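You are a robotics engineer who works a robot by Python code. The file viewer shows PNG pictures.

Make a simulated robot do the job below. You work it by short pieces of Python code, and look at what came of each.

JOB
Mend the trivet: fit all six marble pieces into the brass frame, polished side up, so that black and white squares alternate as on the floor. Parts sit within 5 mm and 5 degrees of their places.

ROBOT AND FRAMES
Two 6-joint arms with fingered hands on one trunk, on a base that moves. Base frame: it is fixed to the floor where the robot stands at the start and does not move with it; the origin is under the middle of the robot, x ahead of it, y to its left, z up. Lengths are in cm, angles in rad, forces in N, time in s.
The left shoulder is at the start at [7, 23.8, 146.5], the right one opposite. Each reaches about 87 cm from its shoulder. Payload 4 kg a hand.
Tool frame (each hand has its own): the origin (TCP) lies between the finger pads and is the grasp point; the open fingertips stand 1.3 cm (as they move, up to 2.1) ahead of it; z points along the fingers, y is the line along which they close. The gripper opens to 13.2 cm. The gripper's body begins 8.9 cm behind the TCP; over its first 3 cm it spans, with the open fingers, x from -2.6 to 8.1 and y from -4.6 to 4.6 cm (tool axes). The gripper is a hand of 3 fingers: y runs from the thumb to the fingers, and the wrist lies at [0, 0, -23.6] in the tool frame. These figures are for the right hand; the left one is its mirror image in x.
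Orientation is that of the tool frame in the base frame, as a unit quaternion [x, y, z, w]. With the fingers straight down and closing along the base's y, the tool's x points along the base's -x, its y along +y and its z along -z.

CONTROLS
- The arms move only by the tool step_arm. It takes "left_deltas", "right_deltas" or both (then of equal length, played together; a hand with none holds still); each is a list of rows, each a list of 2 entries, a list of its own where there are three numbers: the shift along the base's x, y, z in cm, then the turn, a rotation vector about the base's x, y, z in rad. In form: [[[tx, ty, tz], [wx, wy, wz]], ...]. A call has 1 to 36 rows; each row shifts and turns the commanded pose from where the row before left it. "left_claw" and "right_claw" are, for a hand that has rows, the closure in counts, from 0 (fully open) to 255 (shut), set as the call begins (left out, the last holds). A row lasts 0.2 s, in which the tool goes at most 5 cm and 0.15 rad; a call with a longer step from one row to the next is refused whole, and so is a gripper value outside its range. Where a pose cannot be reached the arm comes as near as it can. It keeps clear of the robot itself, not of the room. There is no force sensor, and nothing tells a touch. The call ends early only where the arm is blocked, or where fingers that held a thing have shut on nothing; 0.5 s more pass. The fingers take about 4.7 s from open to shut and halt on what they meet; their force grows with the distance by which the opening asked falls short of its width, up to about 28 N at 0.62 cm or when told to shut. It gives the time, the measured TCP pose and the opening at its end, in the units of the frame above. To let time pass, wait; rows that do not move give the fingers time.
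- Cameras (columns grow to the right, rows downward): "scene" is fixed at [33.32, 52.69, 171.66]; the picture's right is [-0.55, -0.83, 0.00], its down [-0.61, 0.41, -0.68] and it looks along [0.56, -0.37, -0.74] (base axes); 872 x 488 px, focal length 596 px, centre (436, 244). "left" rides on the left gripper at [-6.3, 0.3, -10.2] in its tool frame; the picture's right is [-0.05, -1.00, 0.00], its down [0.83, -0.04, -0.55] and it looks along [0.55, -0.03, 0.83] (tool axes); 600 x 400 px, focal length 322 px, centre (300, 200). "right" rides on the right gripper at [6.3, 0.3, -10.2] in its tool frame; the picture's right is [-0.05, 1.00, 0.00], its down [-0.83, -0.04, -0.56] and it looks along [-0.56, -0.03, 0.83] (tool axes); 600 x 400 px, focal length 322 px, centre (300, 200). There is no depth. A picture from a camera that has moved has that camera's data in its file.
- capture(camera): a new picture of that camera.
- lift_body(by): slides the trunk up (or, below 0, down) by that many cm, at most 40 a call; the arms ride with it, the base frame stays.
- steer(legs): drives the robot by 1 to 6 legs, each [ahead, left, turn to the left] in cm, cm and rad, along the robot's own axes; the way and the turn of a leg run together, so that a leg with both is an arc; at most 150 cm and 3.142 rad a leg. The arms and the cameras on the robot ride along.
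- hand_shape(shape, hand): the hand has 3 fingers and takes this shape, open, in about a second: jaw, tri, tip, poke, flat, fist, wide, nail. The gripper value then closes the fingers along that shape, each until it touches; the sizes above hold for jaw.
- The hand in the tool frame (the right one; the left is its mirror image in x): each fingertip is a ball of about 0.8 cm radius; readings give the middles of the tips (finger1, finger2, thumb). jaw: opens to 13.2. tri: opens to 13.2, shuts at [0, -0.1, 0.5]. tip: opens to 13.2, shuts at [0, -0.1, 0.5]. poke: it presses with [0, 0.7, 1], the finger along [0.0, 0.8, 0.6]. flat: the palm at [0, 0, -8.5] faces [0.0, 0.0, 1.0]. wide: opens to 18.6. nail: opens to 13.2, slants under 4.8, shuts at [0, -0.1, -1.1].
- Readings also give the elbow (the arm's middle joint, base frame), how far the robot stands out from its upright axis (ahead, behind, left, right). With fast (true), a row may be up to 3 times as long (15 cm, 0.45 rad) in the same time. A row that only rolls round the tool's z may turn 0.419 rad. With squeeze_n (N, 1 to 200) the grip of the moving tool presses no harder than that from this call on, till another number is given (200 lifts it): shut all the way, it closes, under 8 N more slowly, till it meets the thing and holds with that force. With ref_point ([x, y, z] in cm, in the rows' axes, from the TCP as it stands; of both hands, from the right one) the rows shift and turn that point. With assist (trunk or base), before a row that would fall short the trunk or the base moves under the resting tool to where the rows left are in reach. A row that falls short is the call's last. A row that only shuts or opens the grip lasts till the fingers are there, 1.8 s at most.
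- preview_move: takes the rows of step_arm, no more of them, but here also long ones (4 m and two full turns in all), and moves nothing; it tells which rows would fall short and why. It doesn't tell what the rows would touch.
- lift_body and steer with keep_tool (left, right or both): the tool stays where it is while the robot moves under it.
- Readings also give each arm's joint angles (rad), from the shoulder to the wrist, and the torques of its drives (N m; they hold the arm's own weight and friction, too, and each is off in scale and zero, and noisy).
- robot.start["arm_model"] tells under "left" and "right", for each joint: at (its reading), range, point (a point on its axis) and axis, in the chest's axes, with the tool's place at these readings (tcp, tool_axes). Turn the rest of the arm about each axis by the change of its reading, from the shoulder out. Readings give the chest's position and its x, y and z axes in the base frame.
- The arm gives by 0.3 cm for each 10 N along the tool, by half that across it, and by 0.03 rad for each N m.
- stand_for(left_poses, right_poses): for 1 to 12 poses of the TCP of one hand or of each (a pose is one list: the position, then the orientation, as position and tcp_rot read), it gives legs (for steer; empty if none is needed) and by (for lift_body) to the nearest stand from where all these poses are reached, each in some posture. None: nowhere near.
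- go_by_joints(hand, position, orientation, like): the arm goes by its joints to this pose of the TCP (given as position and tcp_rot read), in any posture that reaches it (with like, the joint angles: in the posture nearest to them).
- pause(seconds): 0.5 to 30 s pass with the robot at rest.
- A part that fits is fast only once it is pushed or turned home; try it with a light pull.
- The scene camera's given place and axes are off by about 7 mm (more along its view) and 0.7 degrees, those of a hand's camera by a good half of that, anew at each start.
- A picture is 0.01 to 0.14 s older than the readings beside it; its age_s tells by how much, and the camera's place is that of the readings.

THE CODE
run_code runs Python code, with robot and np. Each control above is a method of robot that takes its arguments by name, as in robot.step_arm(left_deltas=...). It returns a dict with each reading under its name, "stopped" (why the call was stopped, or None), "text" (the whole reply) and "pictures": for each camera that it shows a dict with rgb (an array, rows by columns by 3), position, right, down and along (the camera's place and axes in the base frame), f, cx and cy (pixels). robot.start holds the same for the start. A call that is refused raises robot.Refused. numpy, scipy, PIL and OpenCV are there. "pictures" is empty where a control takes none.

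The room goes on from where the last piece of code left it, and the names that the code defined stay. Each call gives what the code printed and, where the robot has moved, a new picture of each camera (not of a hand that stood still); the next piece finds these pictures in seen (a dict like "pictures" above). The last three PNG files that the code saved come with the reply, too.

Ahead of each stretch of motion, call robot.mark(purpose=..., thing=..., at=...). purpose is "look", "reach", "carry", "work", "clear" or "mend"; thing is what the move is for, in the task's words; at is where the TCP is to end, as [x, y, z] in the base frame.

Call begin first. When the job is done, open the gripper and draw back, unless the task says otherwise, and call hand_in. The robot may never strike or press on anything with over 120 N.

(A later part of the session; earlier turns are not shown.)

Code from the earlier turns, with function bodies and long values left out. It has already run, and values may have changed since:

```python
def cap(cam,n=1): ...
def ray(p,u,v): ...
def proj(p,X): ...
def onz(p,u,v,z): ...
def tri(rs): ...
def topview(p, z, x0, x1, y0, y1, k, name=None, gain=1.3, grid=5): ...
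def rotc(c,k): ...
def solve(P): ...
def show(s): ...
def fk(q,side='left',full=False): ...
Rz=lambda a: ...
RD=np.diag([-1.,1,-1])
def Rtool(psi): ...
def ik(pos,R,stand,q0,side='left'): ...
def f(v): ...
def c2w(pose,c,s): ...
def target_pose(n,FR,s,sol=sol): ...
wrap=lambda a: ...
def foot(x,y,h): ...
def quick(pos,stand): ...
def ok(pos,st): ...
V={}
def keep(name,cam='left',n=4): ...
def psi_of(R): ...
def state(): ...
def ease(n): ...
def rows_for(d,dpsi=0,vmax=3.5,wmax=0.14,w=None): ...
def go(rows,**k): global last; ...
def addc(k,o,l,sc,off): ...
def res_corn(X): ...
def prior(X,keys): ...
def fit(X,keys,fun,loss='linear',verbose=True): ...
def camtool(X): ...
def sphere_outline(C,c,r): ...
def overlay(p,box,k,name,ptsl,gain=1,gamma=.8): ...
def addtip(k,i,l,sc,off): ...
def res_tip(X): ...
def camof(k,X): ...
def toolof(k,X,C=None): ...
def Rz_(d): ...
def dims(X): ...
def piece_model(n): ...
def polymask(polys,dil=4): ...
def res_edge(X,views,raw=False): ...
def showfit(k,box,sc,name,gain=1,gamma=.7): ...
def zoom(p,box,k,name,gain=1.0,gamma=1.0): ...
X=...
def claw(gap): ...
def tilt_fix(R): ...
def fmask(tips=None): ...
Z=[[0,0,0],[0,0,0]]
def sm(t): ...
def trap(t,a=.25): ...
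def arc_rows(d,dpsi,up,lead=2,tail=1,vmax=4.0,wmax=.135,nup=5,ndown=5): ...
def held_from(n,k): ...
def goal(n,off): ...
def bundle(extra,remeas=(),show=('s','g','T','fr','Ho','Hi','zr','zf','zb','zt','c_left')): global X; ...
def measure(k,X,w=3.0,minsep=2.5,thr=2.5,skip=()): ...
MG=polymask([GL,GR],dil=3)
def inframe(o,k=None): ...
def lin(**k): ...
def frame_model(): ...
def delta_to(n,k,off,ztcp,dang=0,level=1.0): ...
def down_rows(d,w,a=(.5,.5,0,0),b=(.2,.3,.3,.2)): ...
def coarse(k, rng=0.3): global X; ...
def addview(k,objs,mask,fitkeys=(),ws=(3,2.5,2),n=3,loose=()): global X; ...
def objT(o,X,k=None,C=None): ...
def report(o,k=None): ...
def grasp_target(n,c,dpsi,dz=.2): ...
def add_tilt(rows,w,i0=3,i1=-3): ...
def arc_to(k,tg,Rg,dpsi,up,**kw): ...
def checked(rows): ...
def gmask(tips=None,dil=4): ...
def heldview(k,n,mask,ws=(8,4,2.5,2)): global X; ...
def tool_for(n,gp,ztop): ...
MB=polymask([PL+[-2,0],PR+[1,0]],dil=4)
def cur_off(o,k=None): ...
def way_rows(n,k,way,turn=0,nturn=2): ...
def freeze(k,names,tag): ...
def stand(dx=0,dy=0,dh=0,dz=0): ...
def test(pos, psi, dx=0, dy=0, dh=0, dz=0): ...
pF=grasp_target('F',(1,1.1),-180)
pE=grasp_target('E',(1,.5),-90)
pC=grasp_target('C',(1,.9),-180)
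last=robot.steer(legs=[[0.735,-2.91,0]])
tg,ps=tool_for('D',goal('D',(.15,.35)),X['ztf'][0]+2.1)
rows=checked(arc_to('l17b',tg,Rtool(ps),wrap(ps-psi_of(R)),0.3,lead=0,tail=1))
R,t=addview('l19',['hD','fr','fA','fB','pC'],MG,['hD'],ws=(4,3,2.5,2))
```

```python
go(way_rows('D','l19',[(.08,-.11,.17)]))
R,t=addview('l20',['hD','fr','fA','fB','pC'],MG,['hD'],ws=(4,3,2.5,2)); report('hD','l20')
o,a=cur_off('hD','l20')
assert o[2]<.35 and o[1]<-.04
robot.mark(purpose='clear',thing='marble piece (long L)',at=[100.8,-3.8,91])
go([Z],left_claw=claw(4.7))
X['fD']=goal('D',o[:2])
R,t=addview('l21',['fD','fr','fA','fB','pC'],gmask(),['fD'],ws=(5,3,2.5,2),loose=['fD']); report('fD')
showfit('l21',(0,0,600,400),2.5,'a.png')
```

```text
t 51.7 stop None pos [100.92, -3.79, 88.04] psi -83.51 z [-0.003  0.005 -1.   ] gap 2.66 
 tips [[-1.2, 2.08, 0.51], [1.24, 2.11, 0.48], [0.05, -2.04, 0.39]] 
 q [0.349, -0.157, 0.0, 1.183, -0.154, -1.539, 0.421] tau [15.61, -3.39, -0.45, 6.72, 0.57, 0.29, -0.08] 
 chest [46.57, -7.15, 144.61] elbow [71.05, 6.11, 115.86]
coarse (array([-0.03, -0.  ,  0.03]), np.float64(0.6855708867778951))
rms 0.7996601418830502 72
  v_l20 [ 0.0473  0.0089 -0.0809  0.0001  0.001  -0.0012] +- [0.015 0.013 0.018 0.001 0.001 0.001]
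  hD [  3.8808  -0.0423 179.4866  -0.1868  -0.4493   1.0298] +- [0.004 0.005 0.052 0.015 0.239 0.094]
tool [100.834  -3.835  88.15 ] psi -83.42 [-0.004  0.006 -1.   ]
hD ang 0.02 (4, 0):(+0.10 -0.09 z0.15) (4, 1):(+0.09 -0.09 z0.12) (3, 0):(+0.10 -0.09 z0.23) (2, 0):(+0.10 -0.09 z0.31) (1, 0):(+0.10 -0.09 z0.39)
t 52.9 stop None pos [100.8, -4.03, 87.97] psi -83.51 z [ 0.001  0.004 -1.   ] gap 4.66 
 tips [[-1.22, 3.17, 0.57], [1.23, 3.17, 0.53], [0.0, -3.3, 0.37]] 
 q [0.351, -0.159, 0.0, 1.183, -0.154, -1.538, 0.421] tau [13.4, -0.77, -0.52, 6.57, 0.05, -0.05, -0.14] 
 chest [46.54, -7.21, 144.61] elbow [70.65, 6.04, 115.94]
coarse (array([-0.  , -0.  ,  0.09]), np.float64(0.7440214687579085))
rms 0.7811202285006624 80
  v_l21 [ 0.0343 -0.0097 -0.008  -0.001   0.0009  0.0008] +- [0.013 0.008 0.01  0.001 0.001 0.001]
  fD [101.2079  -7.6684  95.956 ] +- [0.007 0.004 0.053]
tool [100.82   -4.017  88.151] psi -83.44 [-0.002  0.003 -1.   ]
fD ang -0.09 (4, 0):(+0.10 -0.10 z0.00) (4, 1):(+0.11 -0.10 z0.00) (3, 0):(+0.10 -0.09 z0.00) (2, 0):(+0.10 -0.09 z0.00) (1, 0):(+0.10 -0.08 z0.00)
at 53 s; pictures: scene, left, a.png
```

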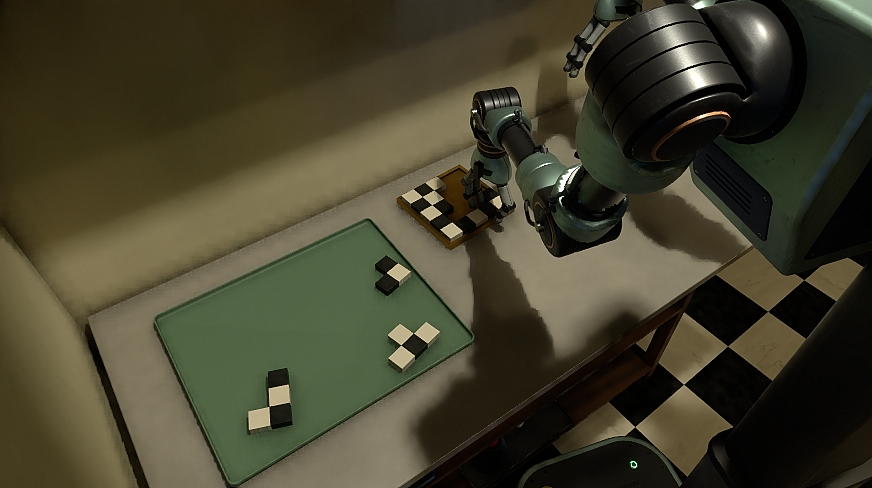

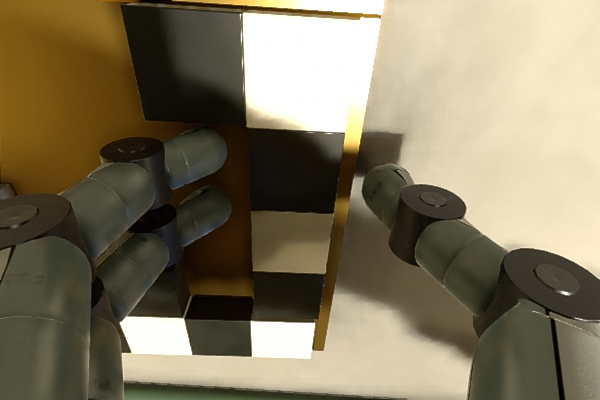

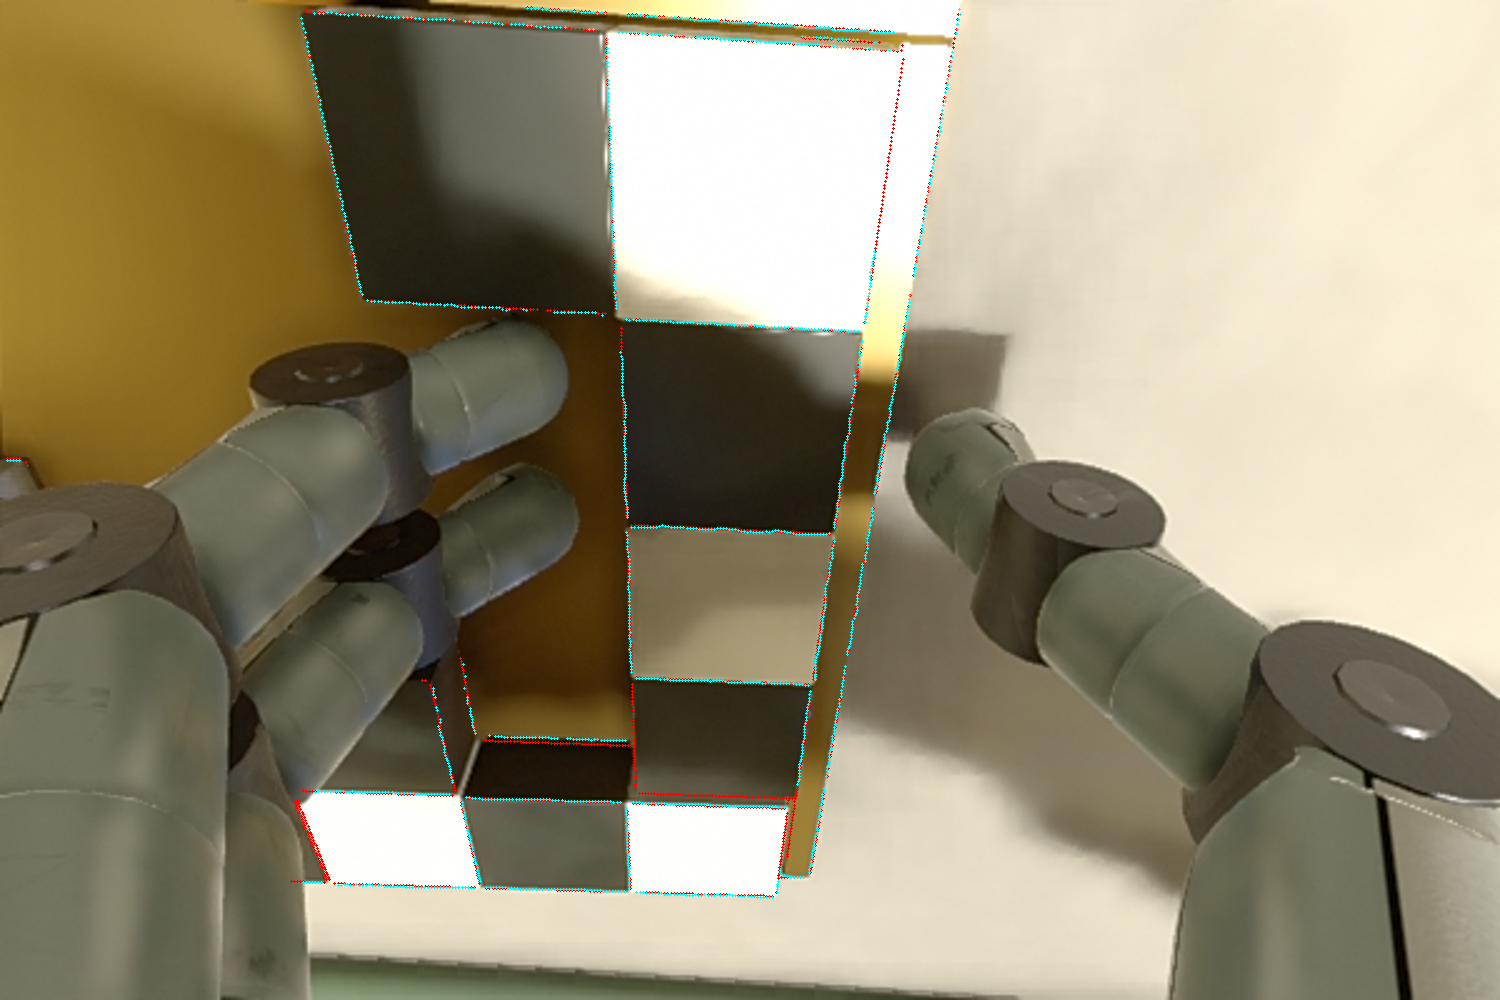

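```python
tg,ps=grasp_target('F',(1,.9),-180,dz=.16); R,t=toolof('l21',X); print(tg,ps)
rows=checked(arc_to('l21',tg,Rtool(ps),wrap(ps-psi_of(R)),2.6,lead=2,tail=3,nup=3,ndown=5))
robot.mark(purpose='reach',thing='marble piece (L with a black corner)',at=tg.tolist())
go(rows)
R,t=addview('l22',['pF','pE','pC'],gmask()); print(tg-t)
```

```text
[85.27  47.927 87.166] -200.28024452723864
26 every row is in reach
left fingertips at the last pose, as now bent (base frame): [[83.0, 45.6, 86.5], [85.2, 44.6, 86.6], [86.3, 51.1, 86.7]]
t 58.5 stop None pos [85.2, 48.2, 87.04] psi 159.72 z [ 0.003 -0.005 -1.   ] gap 4.7 
 tips [[-1.16, 3.26, 0.67], [1.23, 3.17, 0.53], [0.0, -3.3, 0.37]] 
 q [-0.553, 1.105, 0.0, 1.278, 1.304, -0.908, -2.018] tau [0.84, 11.92, -0.46, 2.01, -0.01, 0.04, -0.1] 
 chest [46.42, -7.01, 144.66] elbow [60.87, 42.97, 130.58]
coarse (array([-0.03, -0.06, -0.06]), np.float64(0.745010341944576))
rms 1.0704058879244016 36
  v_l22 [ 0.0199  0.0071 -0.0102  0.0002 -0.0005 -0.0059] +- [0.012 0.015 0.011 0.001 0.001 0.001]
tool [85.087 48.114 86.961] psi 159.32 [ 0.001 -0.004 -1.   ]
[ 0.183 -0.187  0.205]
at 58 s; pictures: scene, left
```

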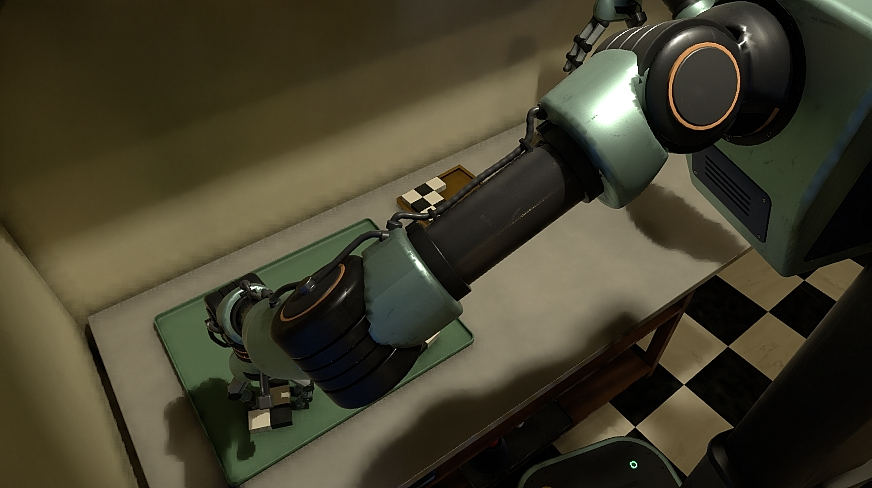

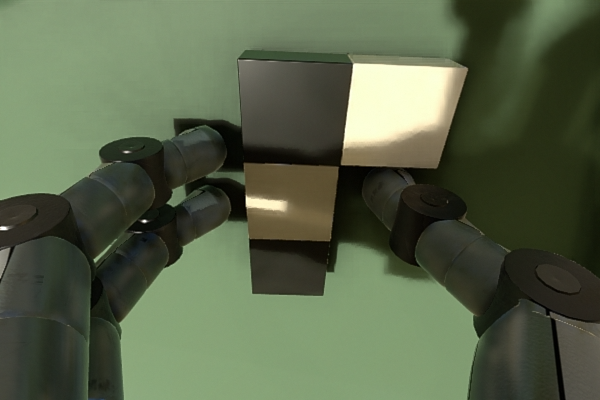

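```python
d=tg-t; d[2]=.17
X['hF']=held_from('F','l22'); dl=(R@RD).T@d; X['hF'][[0,1,3]]-=dl
go([[d.tolist(),[0,0,0]]]+[Z]*4,left_claw=255,squeeze_n=16)
R,t=heldview('l23','F',MG); print(t)
assert 2.5<last['left_finger_gap']<3.2
tg,ps=tool_for('F',goal('F',(.45,-.06)),X['ztf'][0]+2.25); print(tg,ps)
rows=checked(arc_to('l23',tg,Rtool(ps),wrap(ps-psi_of(R)),3.8))
robot.mark(purpose='carry',thing='marble piece (L with a black corner)',at=[tg[0],tg[1],89.0])
go(rows)
R,t=addview('l24',['hF','fr','fA','fB','fD','pC'],MG,['hF'],ws=(6,3,2.5,2)); report('hF','l24')
showfit('l24',(0,0,600,400),2.5,'a.png')
```

```text
t 60.6 stop None pos [85.34, 47.89, 87.26] psi 159.85 z [ 0.003 -0.005 -1.   ] gap 2.68 
 tips [[-1.17, 2.12, 0.45], [1.18, 2.09, 0.58], [0.06, -2.25, 0.38]] 
 q [-0.557, 1.112, 0.0, 1.292, 1.3, -0.909, -2.0] tau [1.23, 12.18, -0.5, 1.79, 0.09, -0.04, -0.15] 
 chest [46.44, -6.99, 144.66] elbow [60.95, 43.18, 131.11]
rms 0.8312665900485483 30
  hF [   2.943    -3.2608 -179.7463   -0.0666   -0.1022    0.2774] +- [0.004 0.004 0.056 0.01  0.225 0.122]
[85.322 47.839 87.215]
[106.715  -1.045  90.102] 185.79150410557858
21 every row is in reach
left fingertips at the last pose, as now bent (base frame): [[105.7, -3.2, 89.7], [108.1, -3.0, 89.6], [106.5, 1.2, 89.8]]
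t 65.3 stop None pos [106.75, -0.96, 90.17] psi -174.61 z [-0.008  0.002 -1.   ] gap 2.67 
 tips [[-1.17, 2.12, 0.45], [1.18, 2.09, 0.58], [0.06, -2.25, 0.38]] 
 q [0.532, -0.059, 0.0, 0.99, -0.052, -1.527, -1.196] tau [18.63, -0.34, -0.49, 6.7, -0.02, 0.04, -0.11] 
 chest [46.36, -7.22, 144.67] elbow [76.52, 7.7, 118.67]
coarse (array([ 0.03, -0.12,  0.06]), np.float64(0.7727395242204498))
rms 0.6865572866232144 104
  v_l24 [ 0.0902 -0.0319  0.0619 -0.0004  0.0008  0.001 ] +- [0.007 0.011 0.006 0.001 0.    0.   ]
  hF [   2.9486   -3.2669 -179.785    -0.0641   -0.1968    0.3431] +- [0.004 0.004 0.056 0.01  0.226 0.118]
tool [106.738  -1.147  90.253] psi -174.52 [-0.008  0.003 -1.   ]
hF ang -0.35 (1, 1):(+0.52 -0.04 z2.44) (2, 1):(+0.52 -0.06 z2.42) (2, 2):(+0.54 -0.06 z2.41) (2, 3):(+0.56 -0.06 z2.40)
at 65 s; pictures: scene, left, a.png
```

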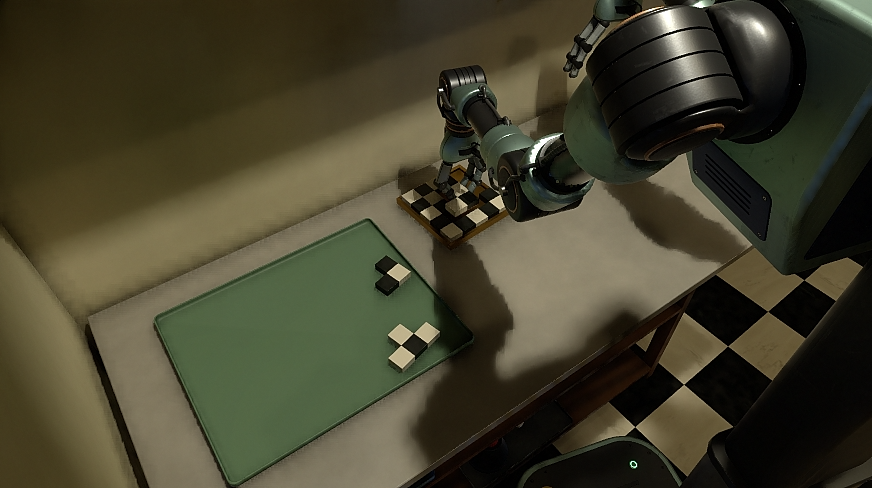

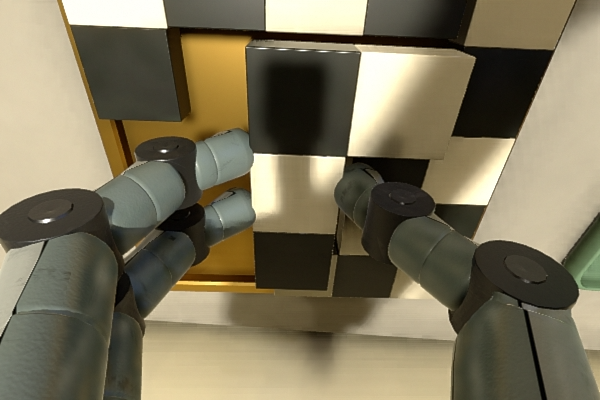

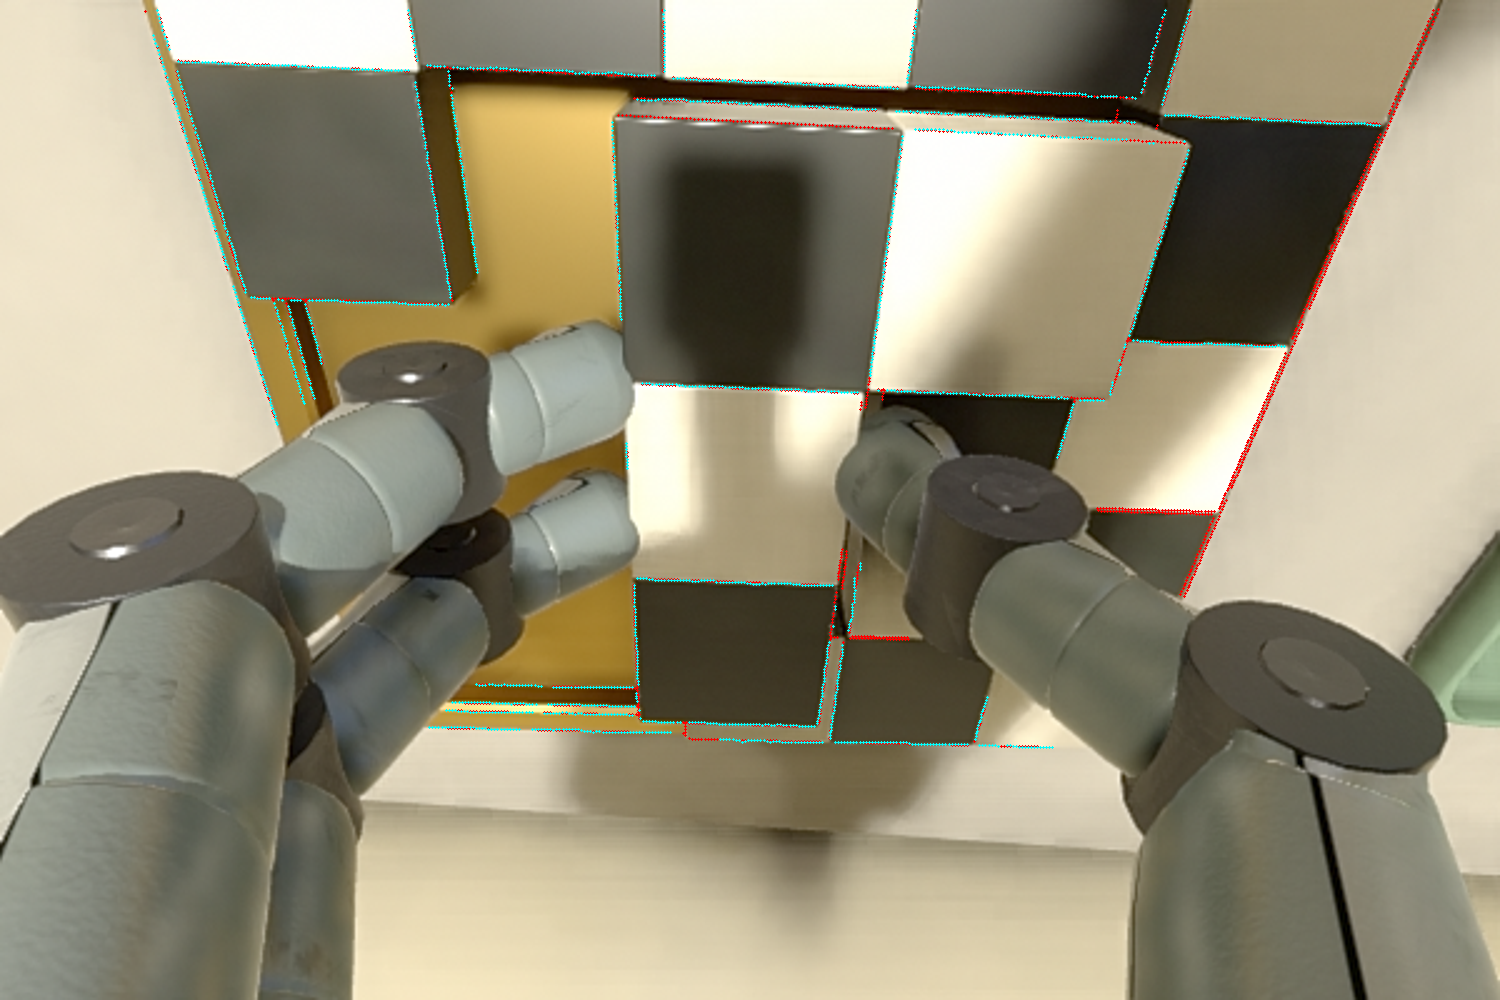

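```python
go(way_rows('F','l24',[(.4,-.06,1.95),(.24,-.06,1.5),(.06,-.06,1.19),(-.15,-.06,1.15)],turn=.25))
R,t=addview('l25',['hF','fr','fA','fB','fD','pC'],MG,['hF'],ws=(4,3,2.5,2)); report('hF','l25')
showfit('l25',(0,0,600,400),2.5,'a.png')
```

```text
t 66.4 stop None pos [106.72, -0.63, 89.18] psi -174.16 z [-0.006 -0.    -1.   ] gap 2.7 
 tips [[-1.17, 2.12, 0.45], [1.18, 2.09, 0.58], [0.06, -2.25, 0.38]] 
 q [0.534, -0.049, 0.0, 0.951, -0.042, -1.487, -1.192] tau [14.6, 1.32, -0.55, 5.83, -0.15, -0.4, -0.15] 
 chest [46.44, -7.14, 144.71] elbow [76.32, 7.95, 118.91]
coarse (array([-0.  , -0.03, -0.06]), np.float64(0.7644966318705062))
rms 0.7278601344633873 100
  v_l25 [ 0.0275 -0.057  -0.0729  0.0005  0.0026  0.0014] +- [0.006 0.009 0.006 0.001 0.    0.   ]
  hF [   2.9493   -3.245  -179.7502   -0.0336   -0.5719    0.3353] +- [0.004 0.004 0.056 0.01  0.227 0.116]
tool [106.739  -0.68   89.12 ] psi -174.04 [-0.006  0.002 -1.   ]
hF ang 0.17 (1, 1):(+0.10 -0.02 z1.33) (2, 1):(+0.10 -0.01 z1.29) (2, 2):(+0.09 -0.01 z1.29) (2, 3):(+0.08 -0.01 z1.28)
at 66 s; pictures: scene, left, a.png
```

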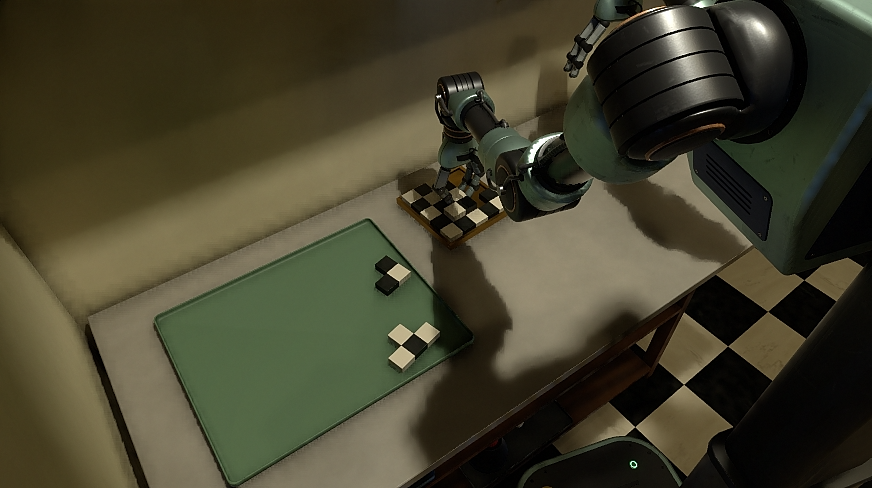

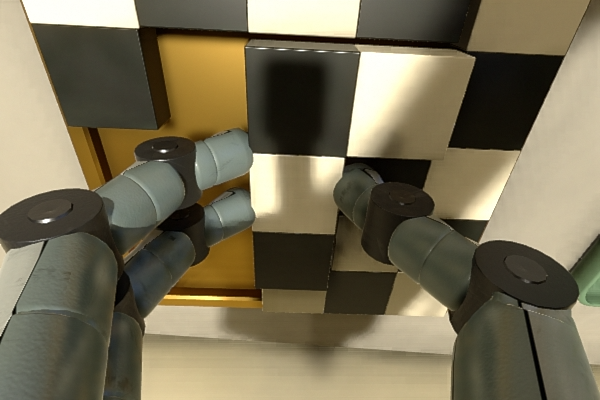

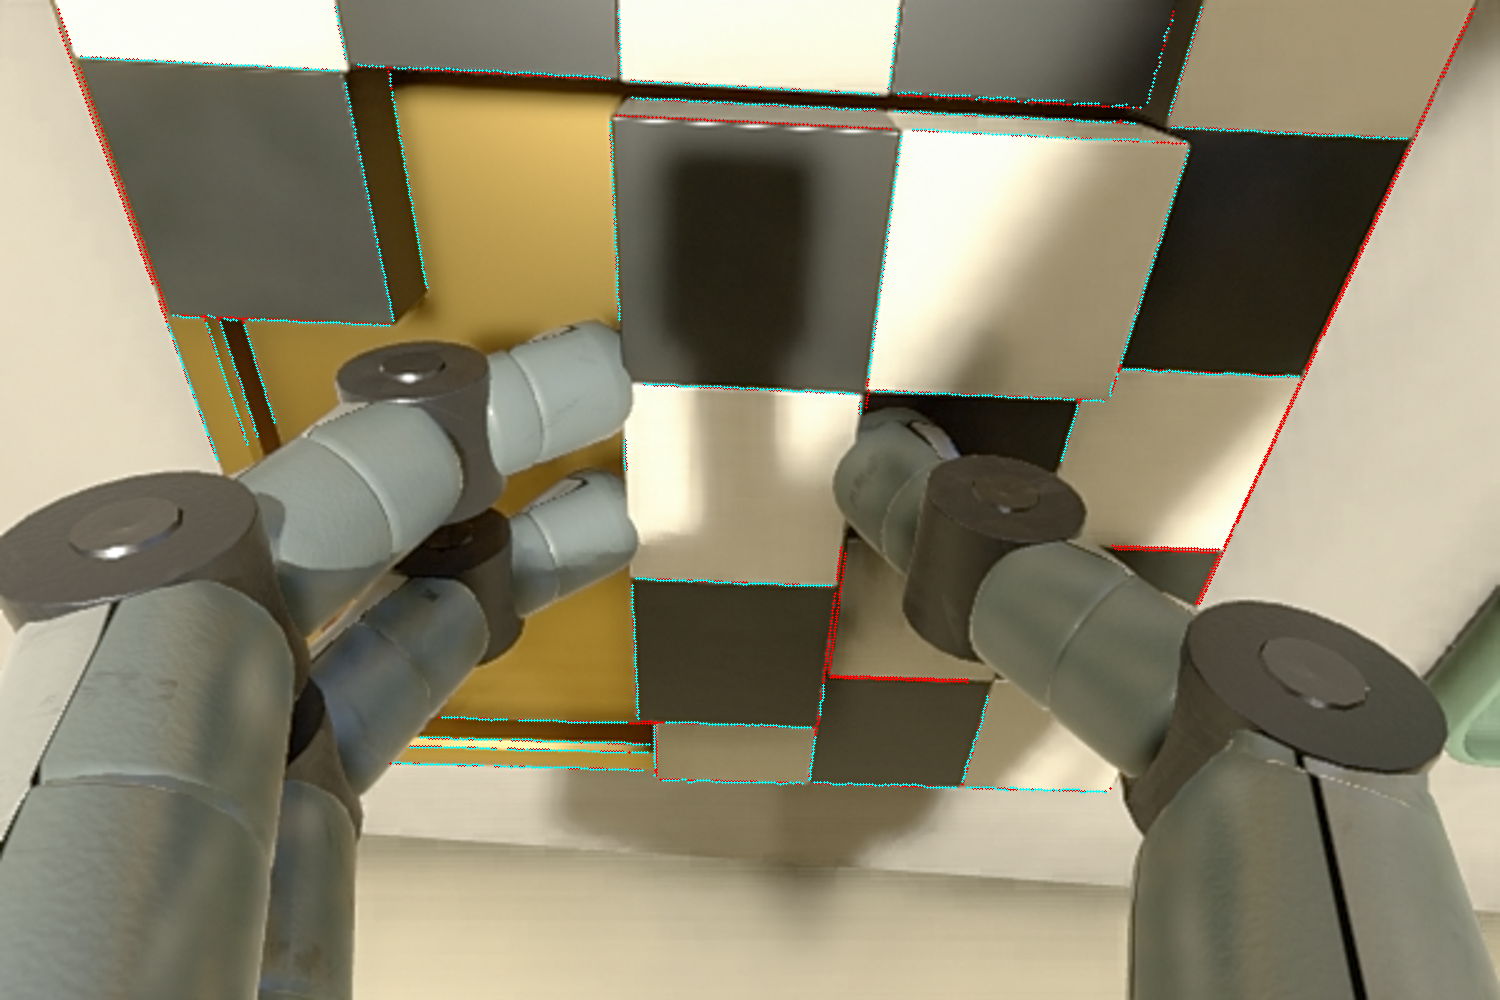

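```python
Rf,_=objT('fr',X)
go([[(Rf@[0,-.03,.18]).tolist(),[0,0,0]]])
R,t=addview('l26',['hF','fr','fA','fB','fD','pC'],MG,['hF'],ws=(4,3,2.5,2)); report('hF','l26')
```

```text
t 67.4 stop None pos [106.71, -0.51, 89.06] psi -174.04 z [-0.006 -0.    -1.   ] gap 2.71 
 tips [[-1.17, 2.12, 0.45], [1.18, 2.09, 0.58], [0.01, -2.09, 0.4]] 
 q [0.531, -0.047, 0.0, 0.956, -0.04, -1.492, -1.192] tau [17.3, 1.16, -0.42, 6.19, -0.01, 0.23, -0.17] 
 chest [46.48, -7.09, 144.7] elbow [76.57, 8.31, 118.66]
coarse (array([-0.  , -0.03,  0.06]), np.float64(0.7687751437297433))
rms 0.7537250570767127 100
  v_l26 [ 0.0837 -0.0633  0.0208  0.0003  0.0015 -0.0013] +- [0.006 0.009 0.006 0.001 0.    0.   ]
  hF [   2.9487   -3.2413 -179.7696   -0.0264   -0.6115    0.2618] +- [0.004 0.004 0.056 0.01  0.229 0.118]
tool [106.672  -0.514  89.126] psi -174.01 [-0.009  0.003 -1.   ]
hF ang 0.18 (1, 1):(-0.07 -0.07 z1.35) (2, 1):(-0.07 -0.06 z1.31) (2, 2):(-0.08 -0.06 z1.29) (2, 3):(-0.09 -0.06 z1.28)
at 67 s; pictures: scene
```

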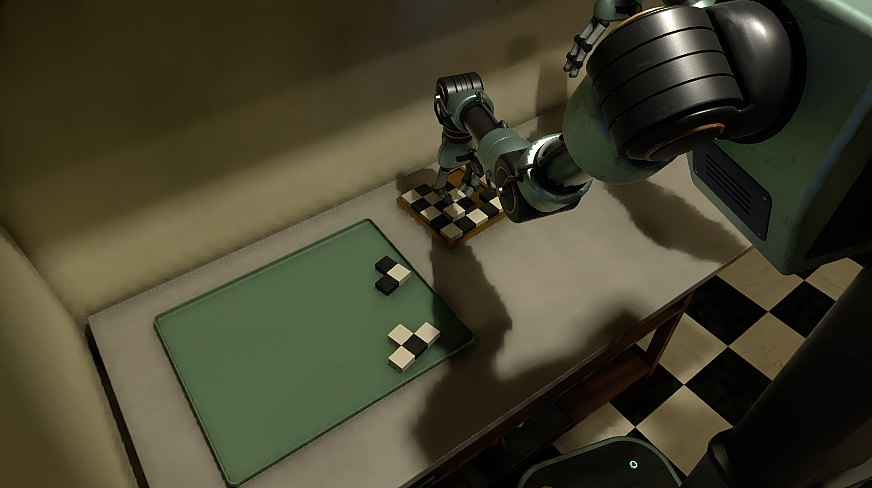

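```python
o,a=cur_off('hF','l26')
robot.mark(purpose='clear',thing='marble piece (L with a black corner)',at=[106.7,-.5,91])
go([Z],left_claw=claw(4.7))
X['wF']=np.r_[goal('F',o[:2]),X['ztf'][0],0,0]
R,t=addview('l27',['wF','fr','fA','fB','fD','pC'],gmask(),['wF'],ws=(6,3,2.5,2),loose=['wF']); report('wF')
showfit('l27',(0,0,600,400),2.5,'a.png')
```

```text
t 68.9 stop None pos [106.69, -0.26, 89.18] psi -174.04 z [-0.006  0.002 -1.   ] gap 4.65 
 tips [[-1.18, 3.08, 0.62], [1.2, 3.06, 0.49], [-0.03, -3.42, 0.54]] 
 q [0.532, -0.045, 0.0, 0.955, -0.042, -1.492, -1.194] tau [16.49, -0.35, -0.47, 5.76, 0.15, 0.04, -0.11] 
 chest [46.46, -7.2, 144.6] elbow [76.58, 8.49, 118.62]
coarse (array([ 0.03, -0.09,  0.  ]), np.float64(0.7479578696679392))
rms 1.0273091096560645 108
  v_l27 [ 0.08   -0.0381  0.0185 -0.001   0.0016 -0.0008] +- [0.006 0.009 0.006 0.001 0.001 0.   ]
  wF [103.5542   2.3876   7.1707  87.7922   0.0146   0.1736] +- [0.005 0.006 0.07  0.015 0.303 0.197]
tool [106.708  -0.41   89.16 ] psi -173.99 [-0.009  0.003 -1.   ]
wF ang 1.13 (1, 1):(-0.02 +0.08 z0.01) (2, 1):(-0.02 +0.15 z0.00) (2, 2):(-0.09 +0.14 z-0.01) (2, 3):(-0.15 +0.14 z-0.01)
at 69 s; pictures: scene, left, a.png
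```

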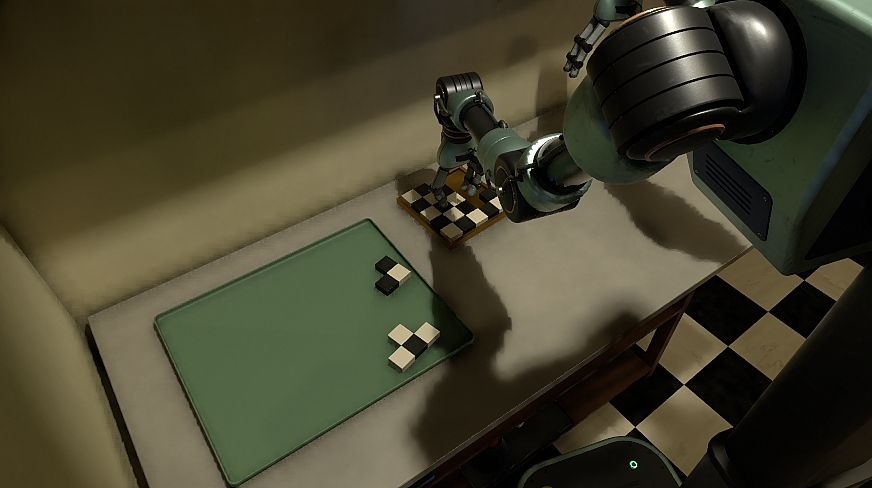

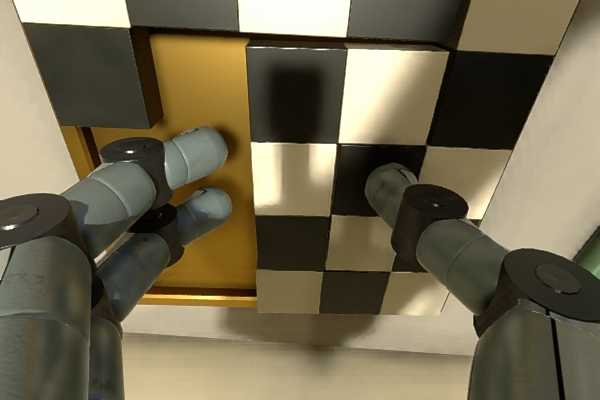

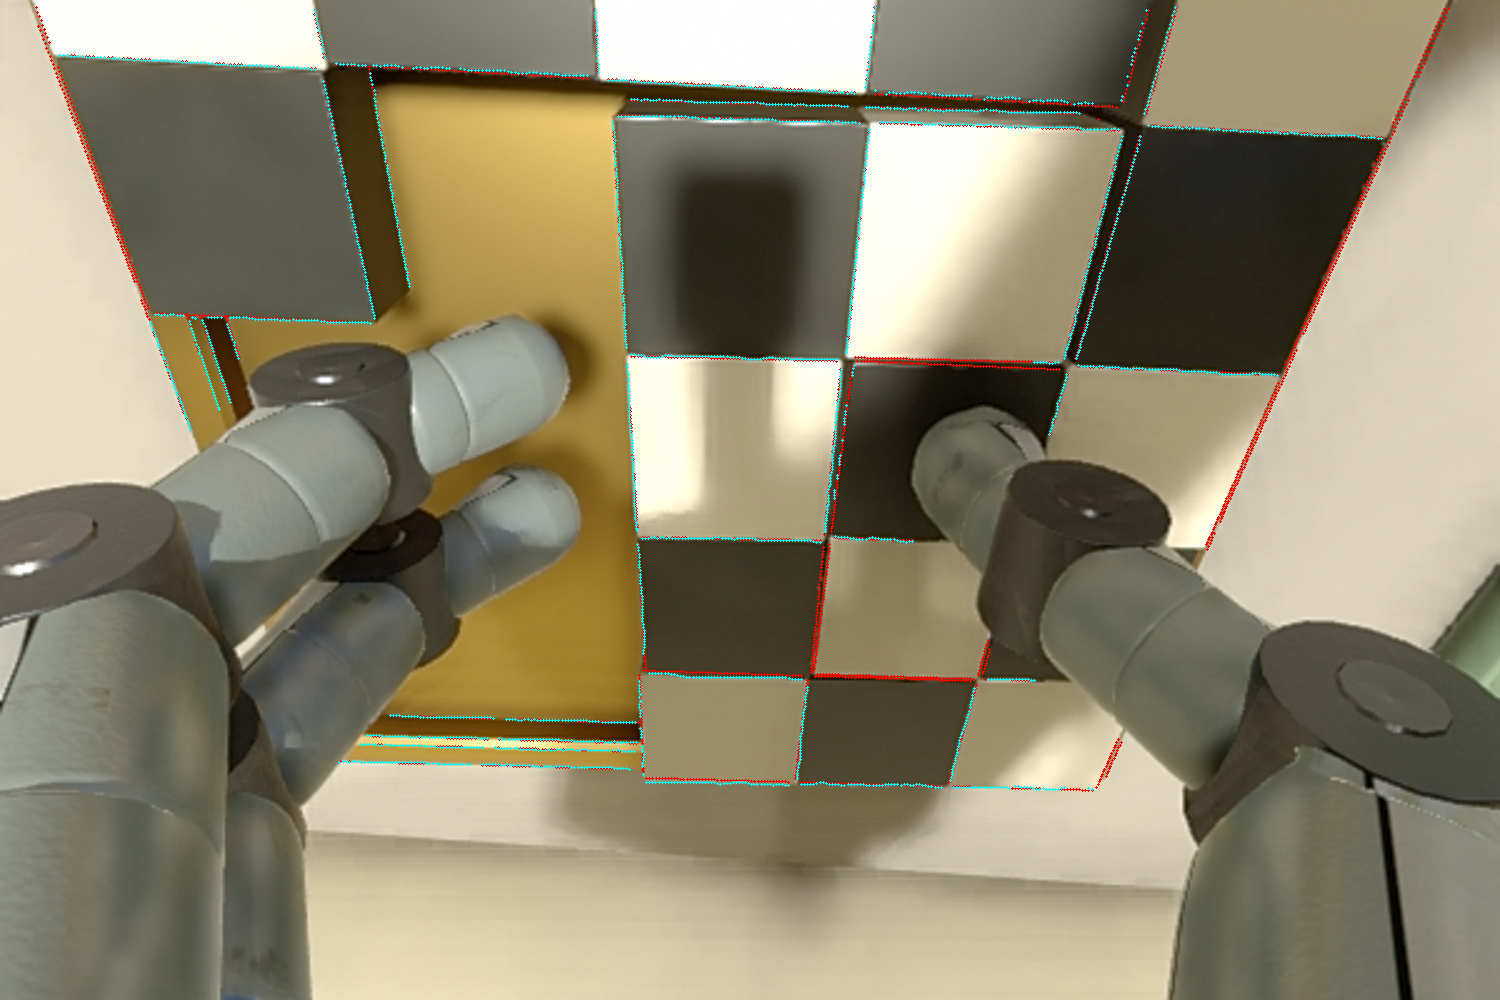

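```python
X['fF']=X['wF'][:3].copy()
R,t=addview('l27',['fF','fr','fA','fB','fD','pC'],V['l27']['mask'],['fF','fA','fB','fD'],ws=(2.5,2))
for n in 'ABDF': report('f'+n)
tg,ps=grasp_target('E',(1,.5),-90,dz=.28); print(tg,ps)
rows=checked(arc_to('l27',tg,Rtool(ps),wrap(ps-psi_of(R)),1.6,lead=1,tail=3,nup=3,ndown=5))
robot.mark(purpose='reach',thing='marble piece (T)',at=tg.tolist())
go(rows,left_claw=claw(7.8))
R,t=addview('l28',['pE','pC'],gmask()); print(tg-t,(R@RD).T@(tg-t))
```

```text
coarse (array([ 0.03, -0.09,  0.  ]), np.float64(0.7653868537113017))
rms 0.7695576827869368 108
  v_l27 [ 0.0812 -0.0581  0.0154  0.      0.0012 -0.0003] +- [0.028 0.02  0.008 0.001 0.001 0.001]
  fF [103.5581   2.3823   7.1743] +- [0.02  0.01  0.095]
  fA [112.6833   6.6278   6.8564] +- [0.023 0.012 0.185]
  fB [109.5573   6.3267 276.1427] +- [0.023 0.013 0.113]
  fD [101.216   -7.6795  96.1518] +- [0.018 0.011 0.087]
tool [106.712  -0.418  89.16 ] psi -173.96 [-0.008  0.004 -1.   ]
fA ang 0.81 (0, 4):(-0.07 -0.02 z0.00) (1, 4):(-0.07 +0.03 z0.00) (2, 4):(-0.07 +0.07 z0.00) (0, 3):(-0.02 -0.02 z0.00)
fB ang 0.10 (1, 3):(-0.10 +0.06 z0.00) (1, 2):(-0.09 +0.06 z0.00) (0, 2):(-0.09 +0.05 z0.00) (0, 1):(-0.09 +0.05 z0.00) (0, 0):(-0.08 +0.05 z0.00)
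fD ang 0.11 (4, 0):(+0.11 -0.09 z0.00) (4, 1):(+0.11 -0.09 z0.00) (3, 0):(+0.11 -0.10 z0.00) (2, 0):(+0.11 -0.10 z0.00) (1, 0):(+0.11 -0.11 z0.00)
fF ang 1.13 (1, 1):(-0.02 +0.09 z0.00) (2, 1):(-0.02 +0.15 z0.00) (2, 2):(-0.08 +0.15 z0.00) (2, 3):(-0.14 +0.15 z0.00)
[83.441 25.585 87.286] -73.760667348284
22 every row is in reach
left fingertips at the last pose, as now bent (base frame): [[86.7, 25.4, 86.6], [86.0, 27.7, 86.7], [80.1, 24.8, 86.7]]
t 73.8 stop None pos [83.42, 25.8, 87.23] psi -74.15 z [ 0.002  0.003 -1.   ] gap 7.92 
 tips [[-1.16, 4.74, 0.65], [1.13, 4.7, 0.46], [-0.01, -4.8, 0.42]] 
 q [-0.482, 0.703, 0.0, 1.847, 0.632, -1.304, 0.707] tau [0.7, 7.57, -0.42, 5.28, 0.09, 0.05, -0.1] 
 chest [46.37, -6.97, 144.63] elbow [55.35, 36.41, 121.5]
coarse (array([-0.03,  0.03,  0.  ]), np.float64(0.7610983642910831))
rms 0.6124819528978825 36
  v_l28 [-0.0514  0.1627  0.0817 -0.0005 -0.      0.    ] +- [0.015 0.013 0.011 0.001 0.001 0.001]
tool [83.424 25.706 87.18 ] psi -74.18 [ 0.002  0.002 -1.   ]
[ 0.017 -0.121  0.106] [ 0.121 -0.016  0.106]
at 74 s; pictures: scene, left
```

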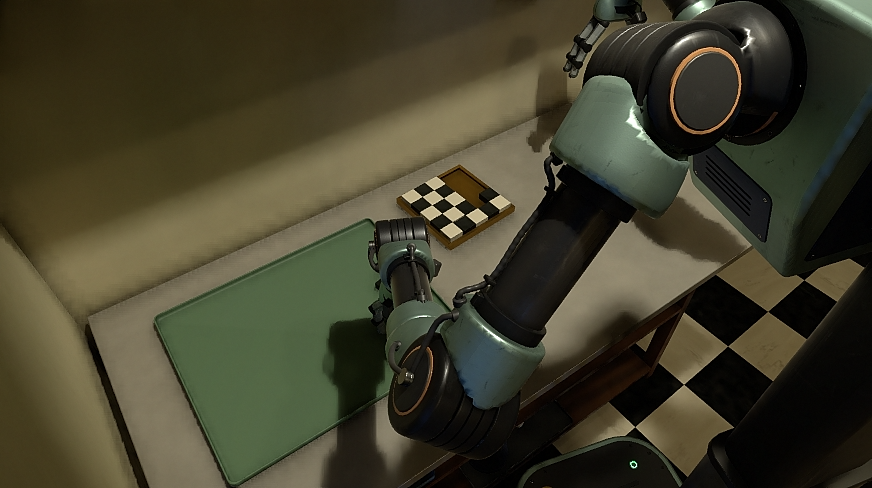

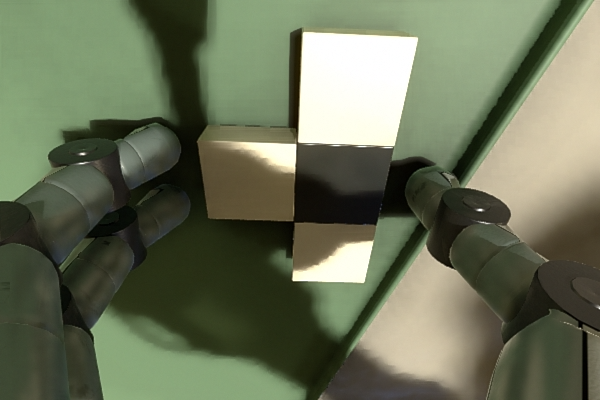

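```python
d=tg-t; d[2]=.07; d[:2]*=.85
X['hE']=held_from('E','l28'); dl=(R@RD).T@d; X['hE'][[0,1,3]]-=dl
go([[d.tolist(),[0,0,0]]]+[Z]*4,left_claw=255,squeeze_n=16)
R,t=heldview('l29','E',MB); print(t)
```

```text
t 75.3 stop None pos [83.5, 25.63, 87.33] psi -74.15 z [ 0.002  0.003 -1.   ] gap 5.79 
 tips [[-1.25, 3.69, 0.54], [1.23, 3.74, 0.43], [-0.04, -3.78, 0.49]] 
 q [-0.482, 0.702, 0.0, 1.85, 0.63, -1.306, 0.71] tau [1.22, 6.98, -0.55, 5.29, 0.01, -0.03, -0.13] 
 chest [46.39, -6.96, 144.62] elbow [55.35, 36.41, 121.5]
rms 0.6167086407562697 28
  hE [-3.1535 -1.6961 90.2951 -0.2388  0.0302  0.107 ] +- [0.004 0.006 0.08  0.009 0.218 0.133]
[83.438 25.601 87.37 ]
at 75 s; pictures: scene, left
```

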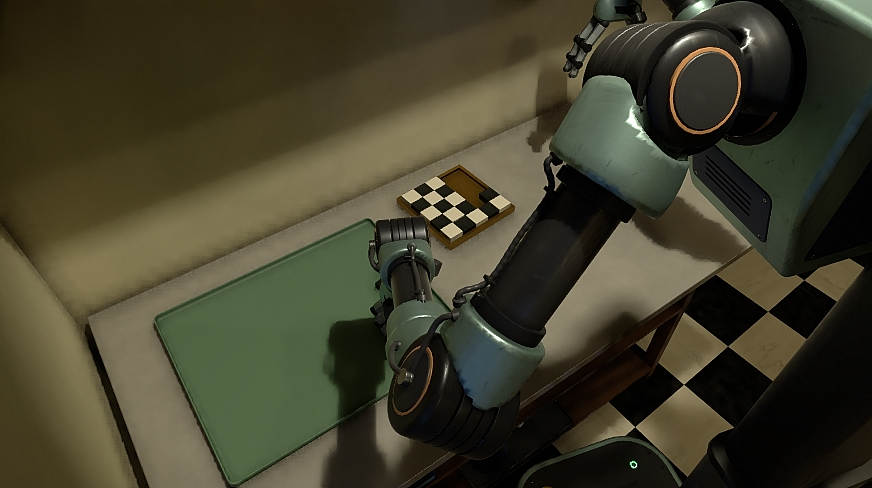

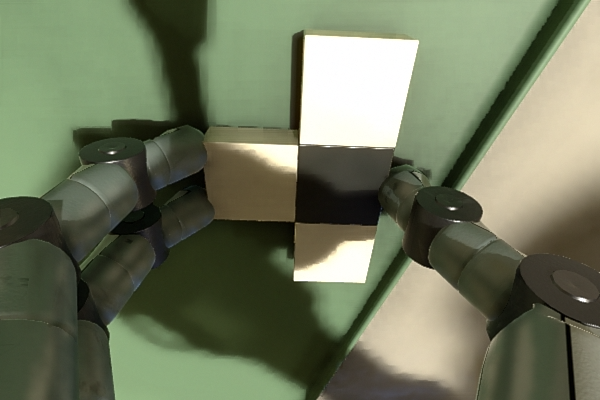

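```python
tg,ps=tool_for('E',goal('E',(.08,.4)),X['ztf'][0]+2.15); print(tg,ps)
rows=checked(arc_to('l29',tg,Rtool(ps),wrap(ps-psi_of(R)),3.7))
robot.mark(purpose='carry',thing='marble piece (T)',at=[tg[0],tg[1],89.1])
go(rows)
R,t=addview('l30',['hE','fr','fA','fB','fD','fF','pC'],MB,['hE'],ws=(6,3,2.5,2)); report('hE','l30')
showfit('l30',(0,0,600,400),2.5,'a.png')
```

```text
[107.969  -5.393  90.175] 185.7500758362558
21 every row is in reach
left fingertips at the last pose, as now bent (base frame): [[107.1, -9.3, 89.6], [109.5, -9.0, 89.6], [107.5, -1.7, 89.7]]
t 80.0 stop None pos [107.98, -5.46, 89.97] psi -173.93 z [ 0.004 -0.006 -1.   ] gap 5.72 
 tips [[-1.25, 3.69, 0.54], [1.23, 3.74, 0.43], [-0.04, -3.78, 0.49]] 
 q [0.637, -0.124, 0.0, 0.801, -0.098, -1.433, -1.131] tau [19.98, -1.07, -0.54, 6.59, 0.06, 0.04, -0.1] 
 chest [46.51, -7.24, 144.66] elbow [78.58, 5.41, 120.97]
coarse (array([-0.03, -0.06,  0.09]), np.float64(0.742890954276449))
rms 0.7860047157847031 122
  v_l30 [ 0.0254 -0.0357  0.0508  0.002   0.0004  0.001 ] +- [0.008 0.01  0.007 0.001 0.001 0.   ]
  hE [-3.1479 -1.6869 90.3492 -0.2772  0.0352  0.0151] +- [0.005 0.006 0.081 0.009 0.226 0.131]
tool [107.942  -5.565  90.009] psi -173.79 [ 0.003 -0.003 -1.   ]
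hE ang 0.51 (3, 3):(+0.24 +0.34 z1.95) (3, 2):(+0.27 +0.34 z1.94) (3, 1):(+0.30 +0.34 z1.93) (4, 2):(+0.27 +0.37 z1.95)
at 80 s; pictures: scene, left, a.png
```

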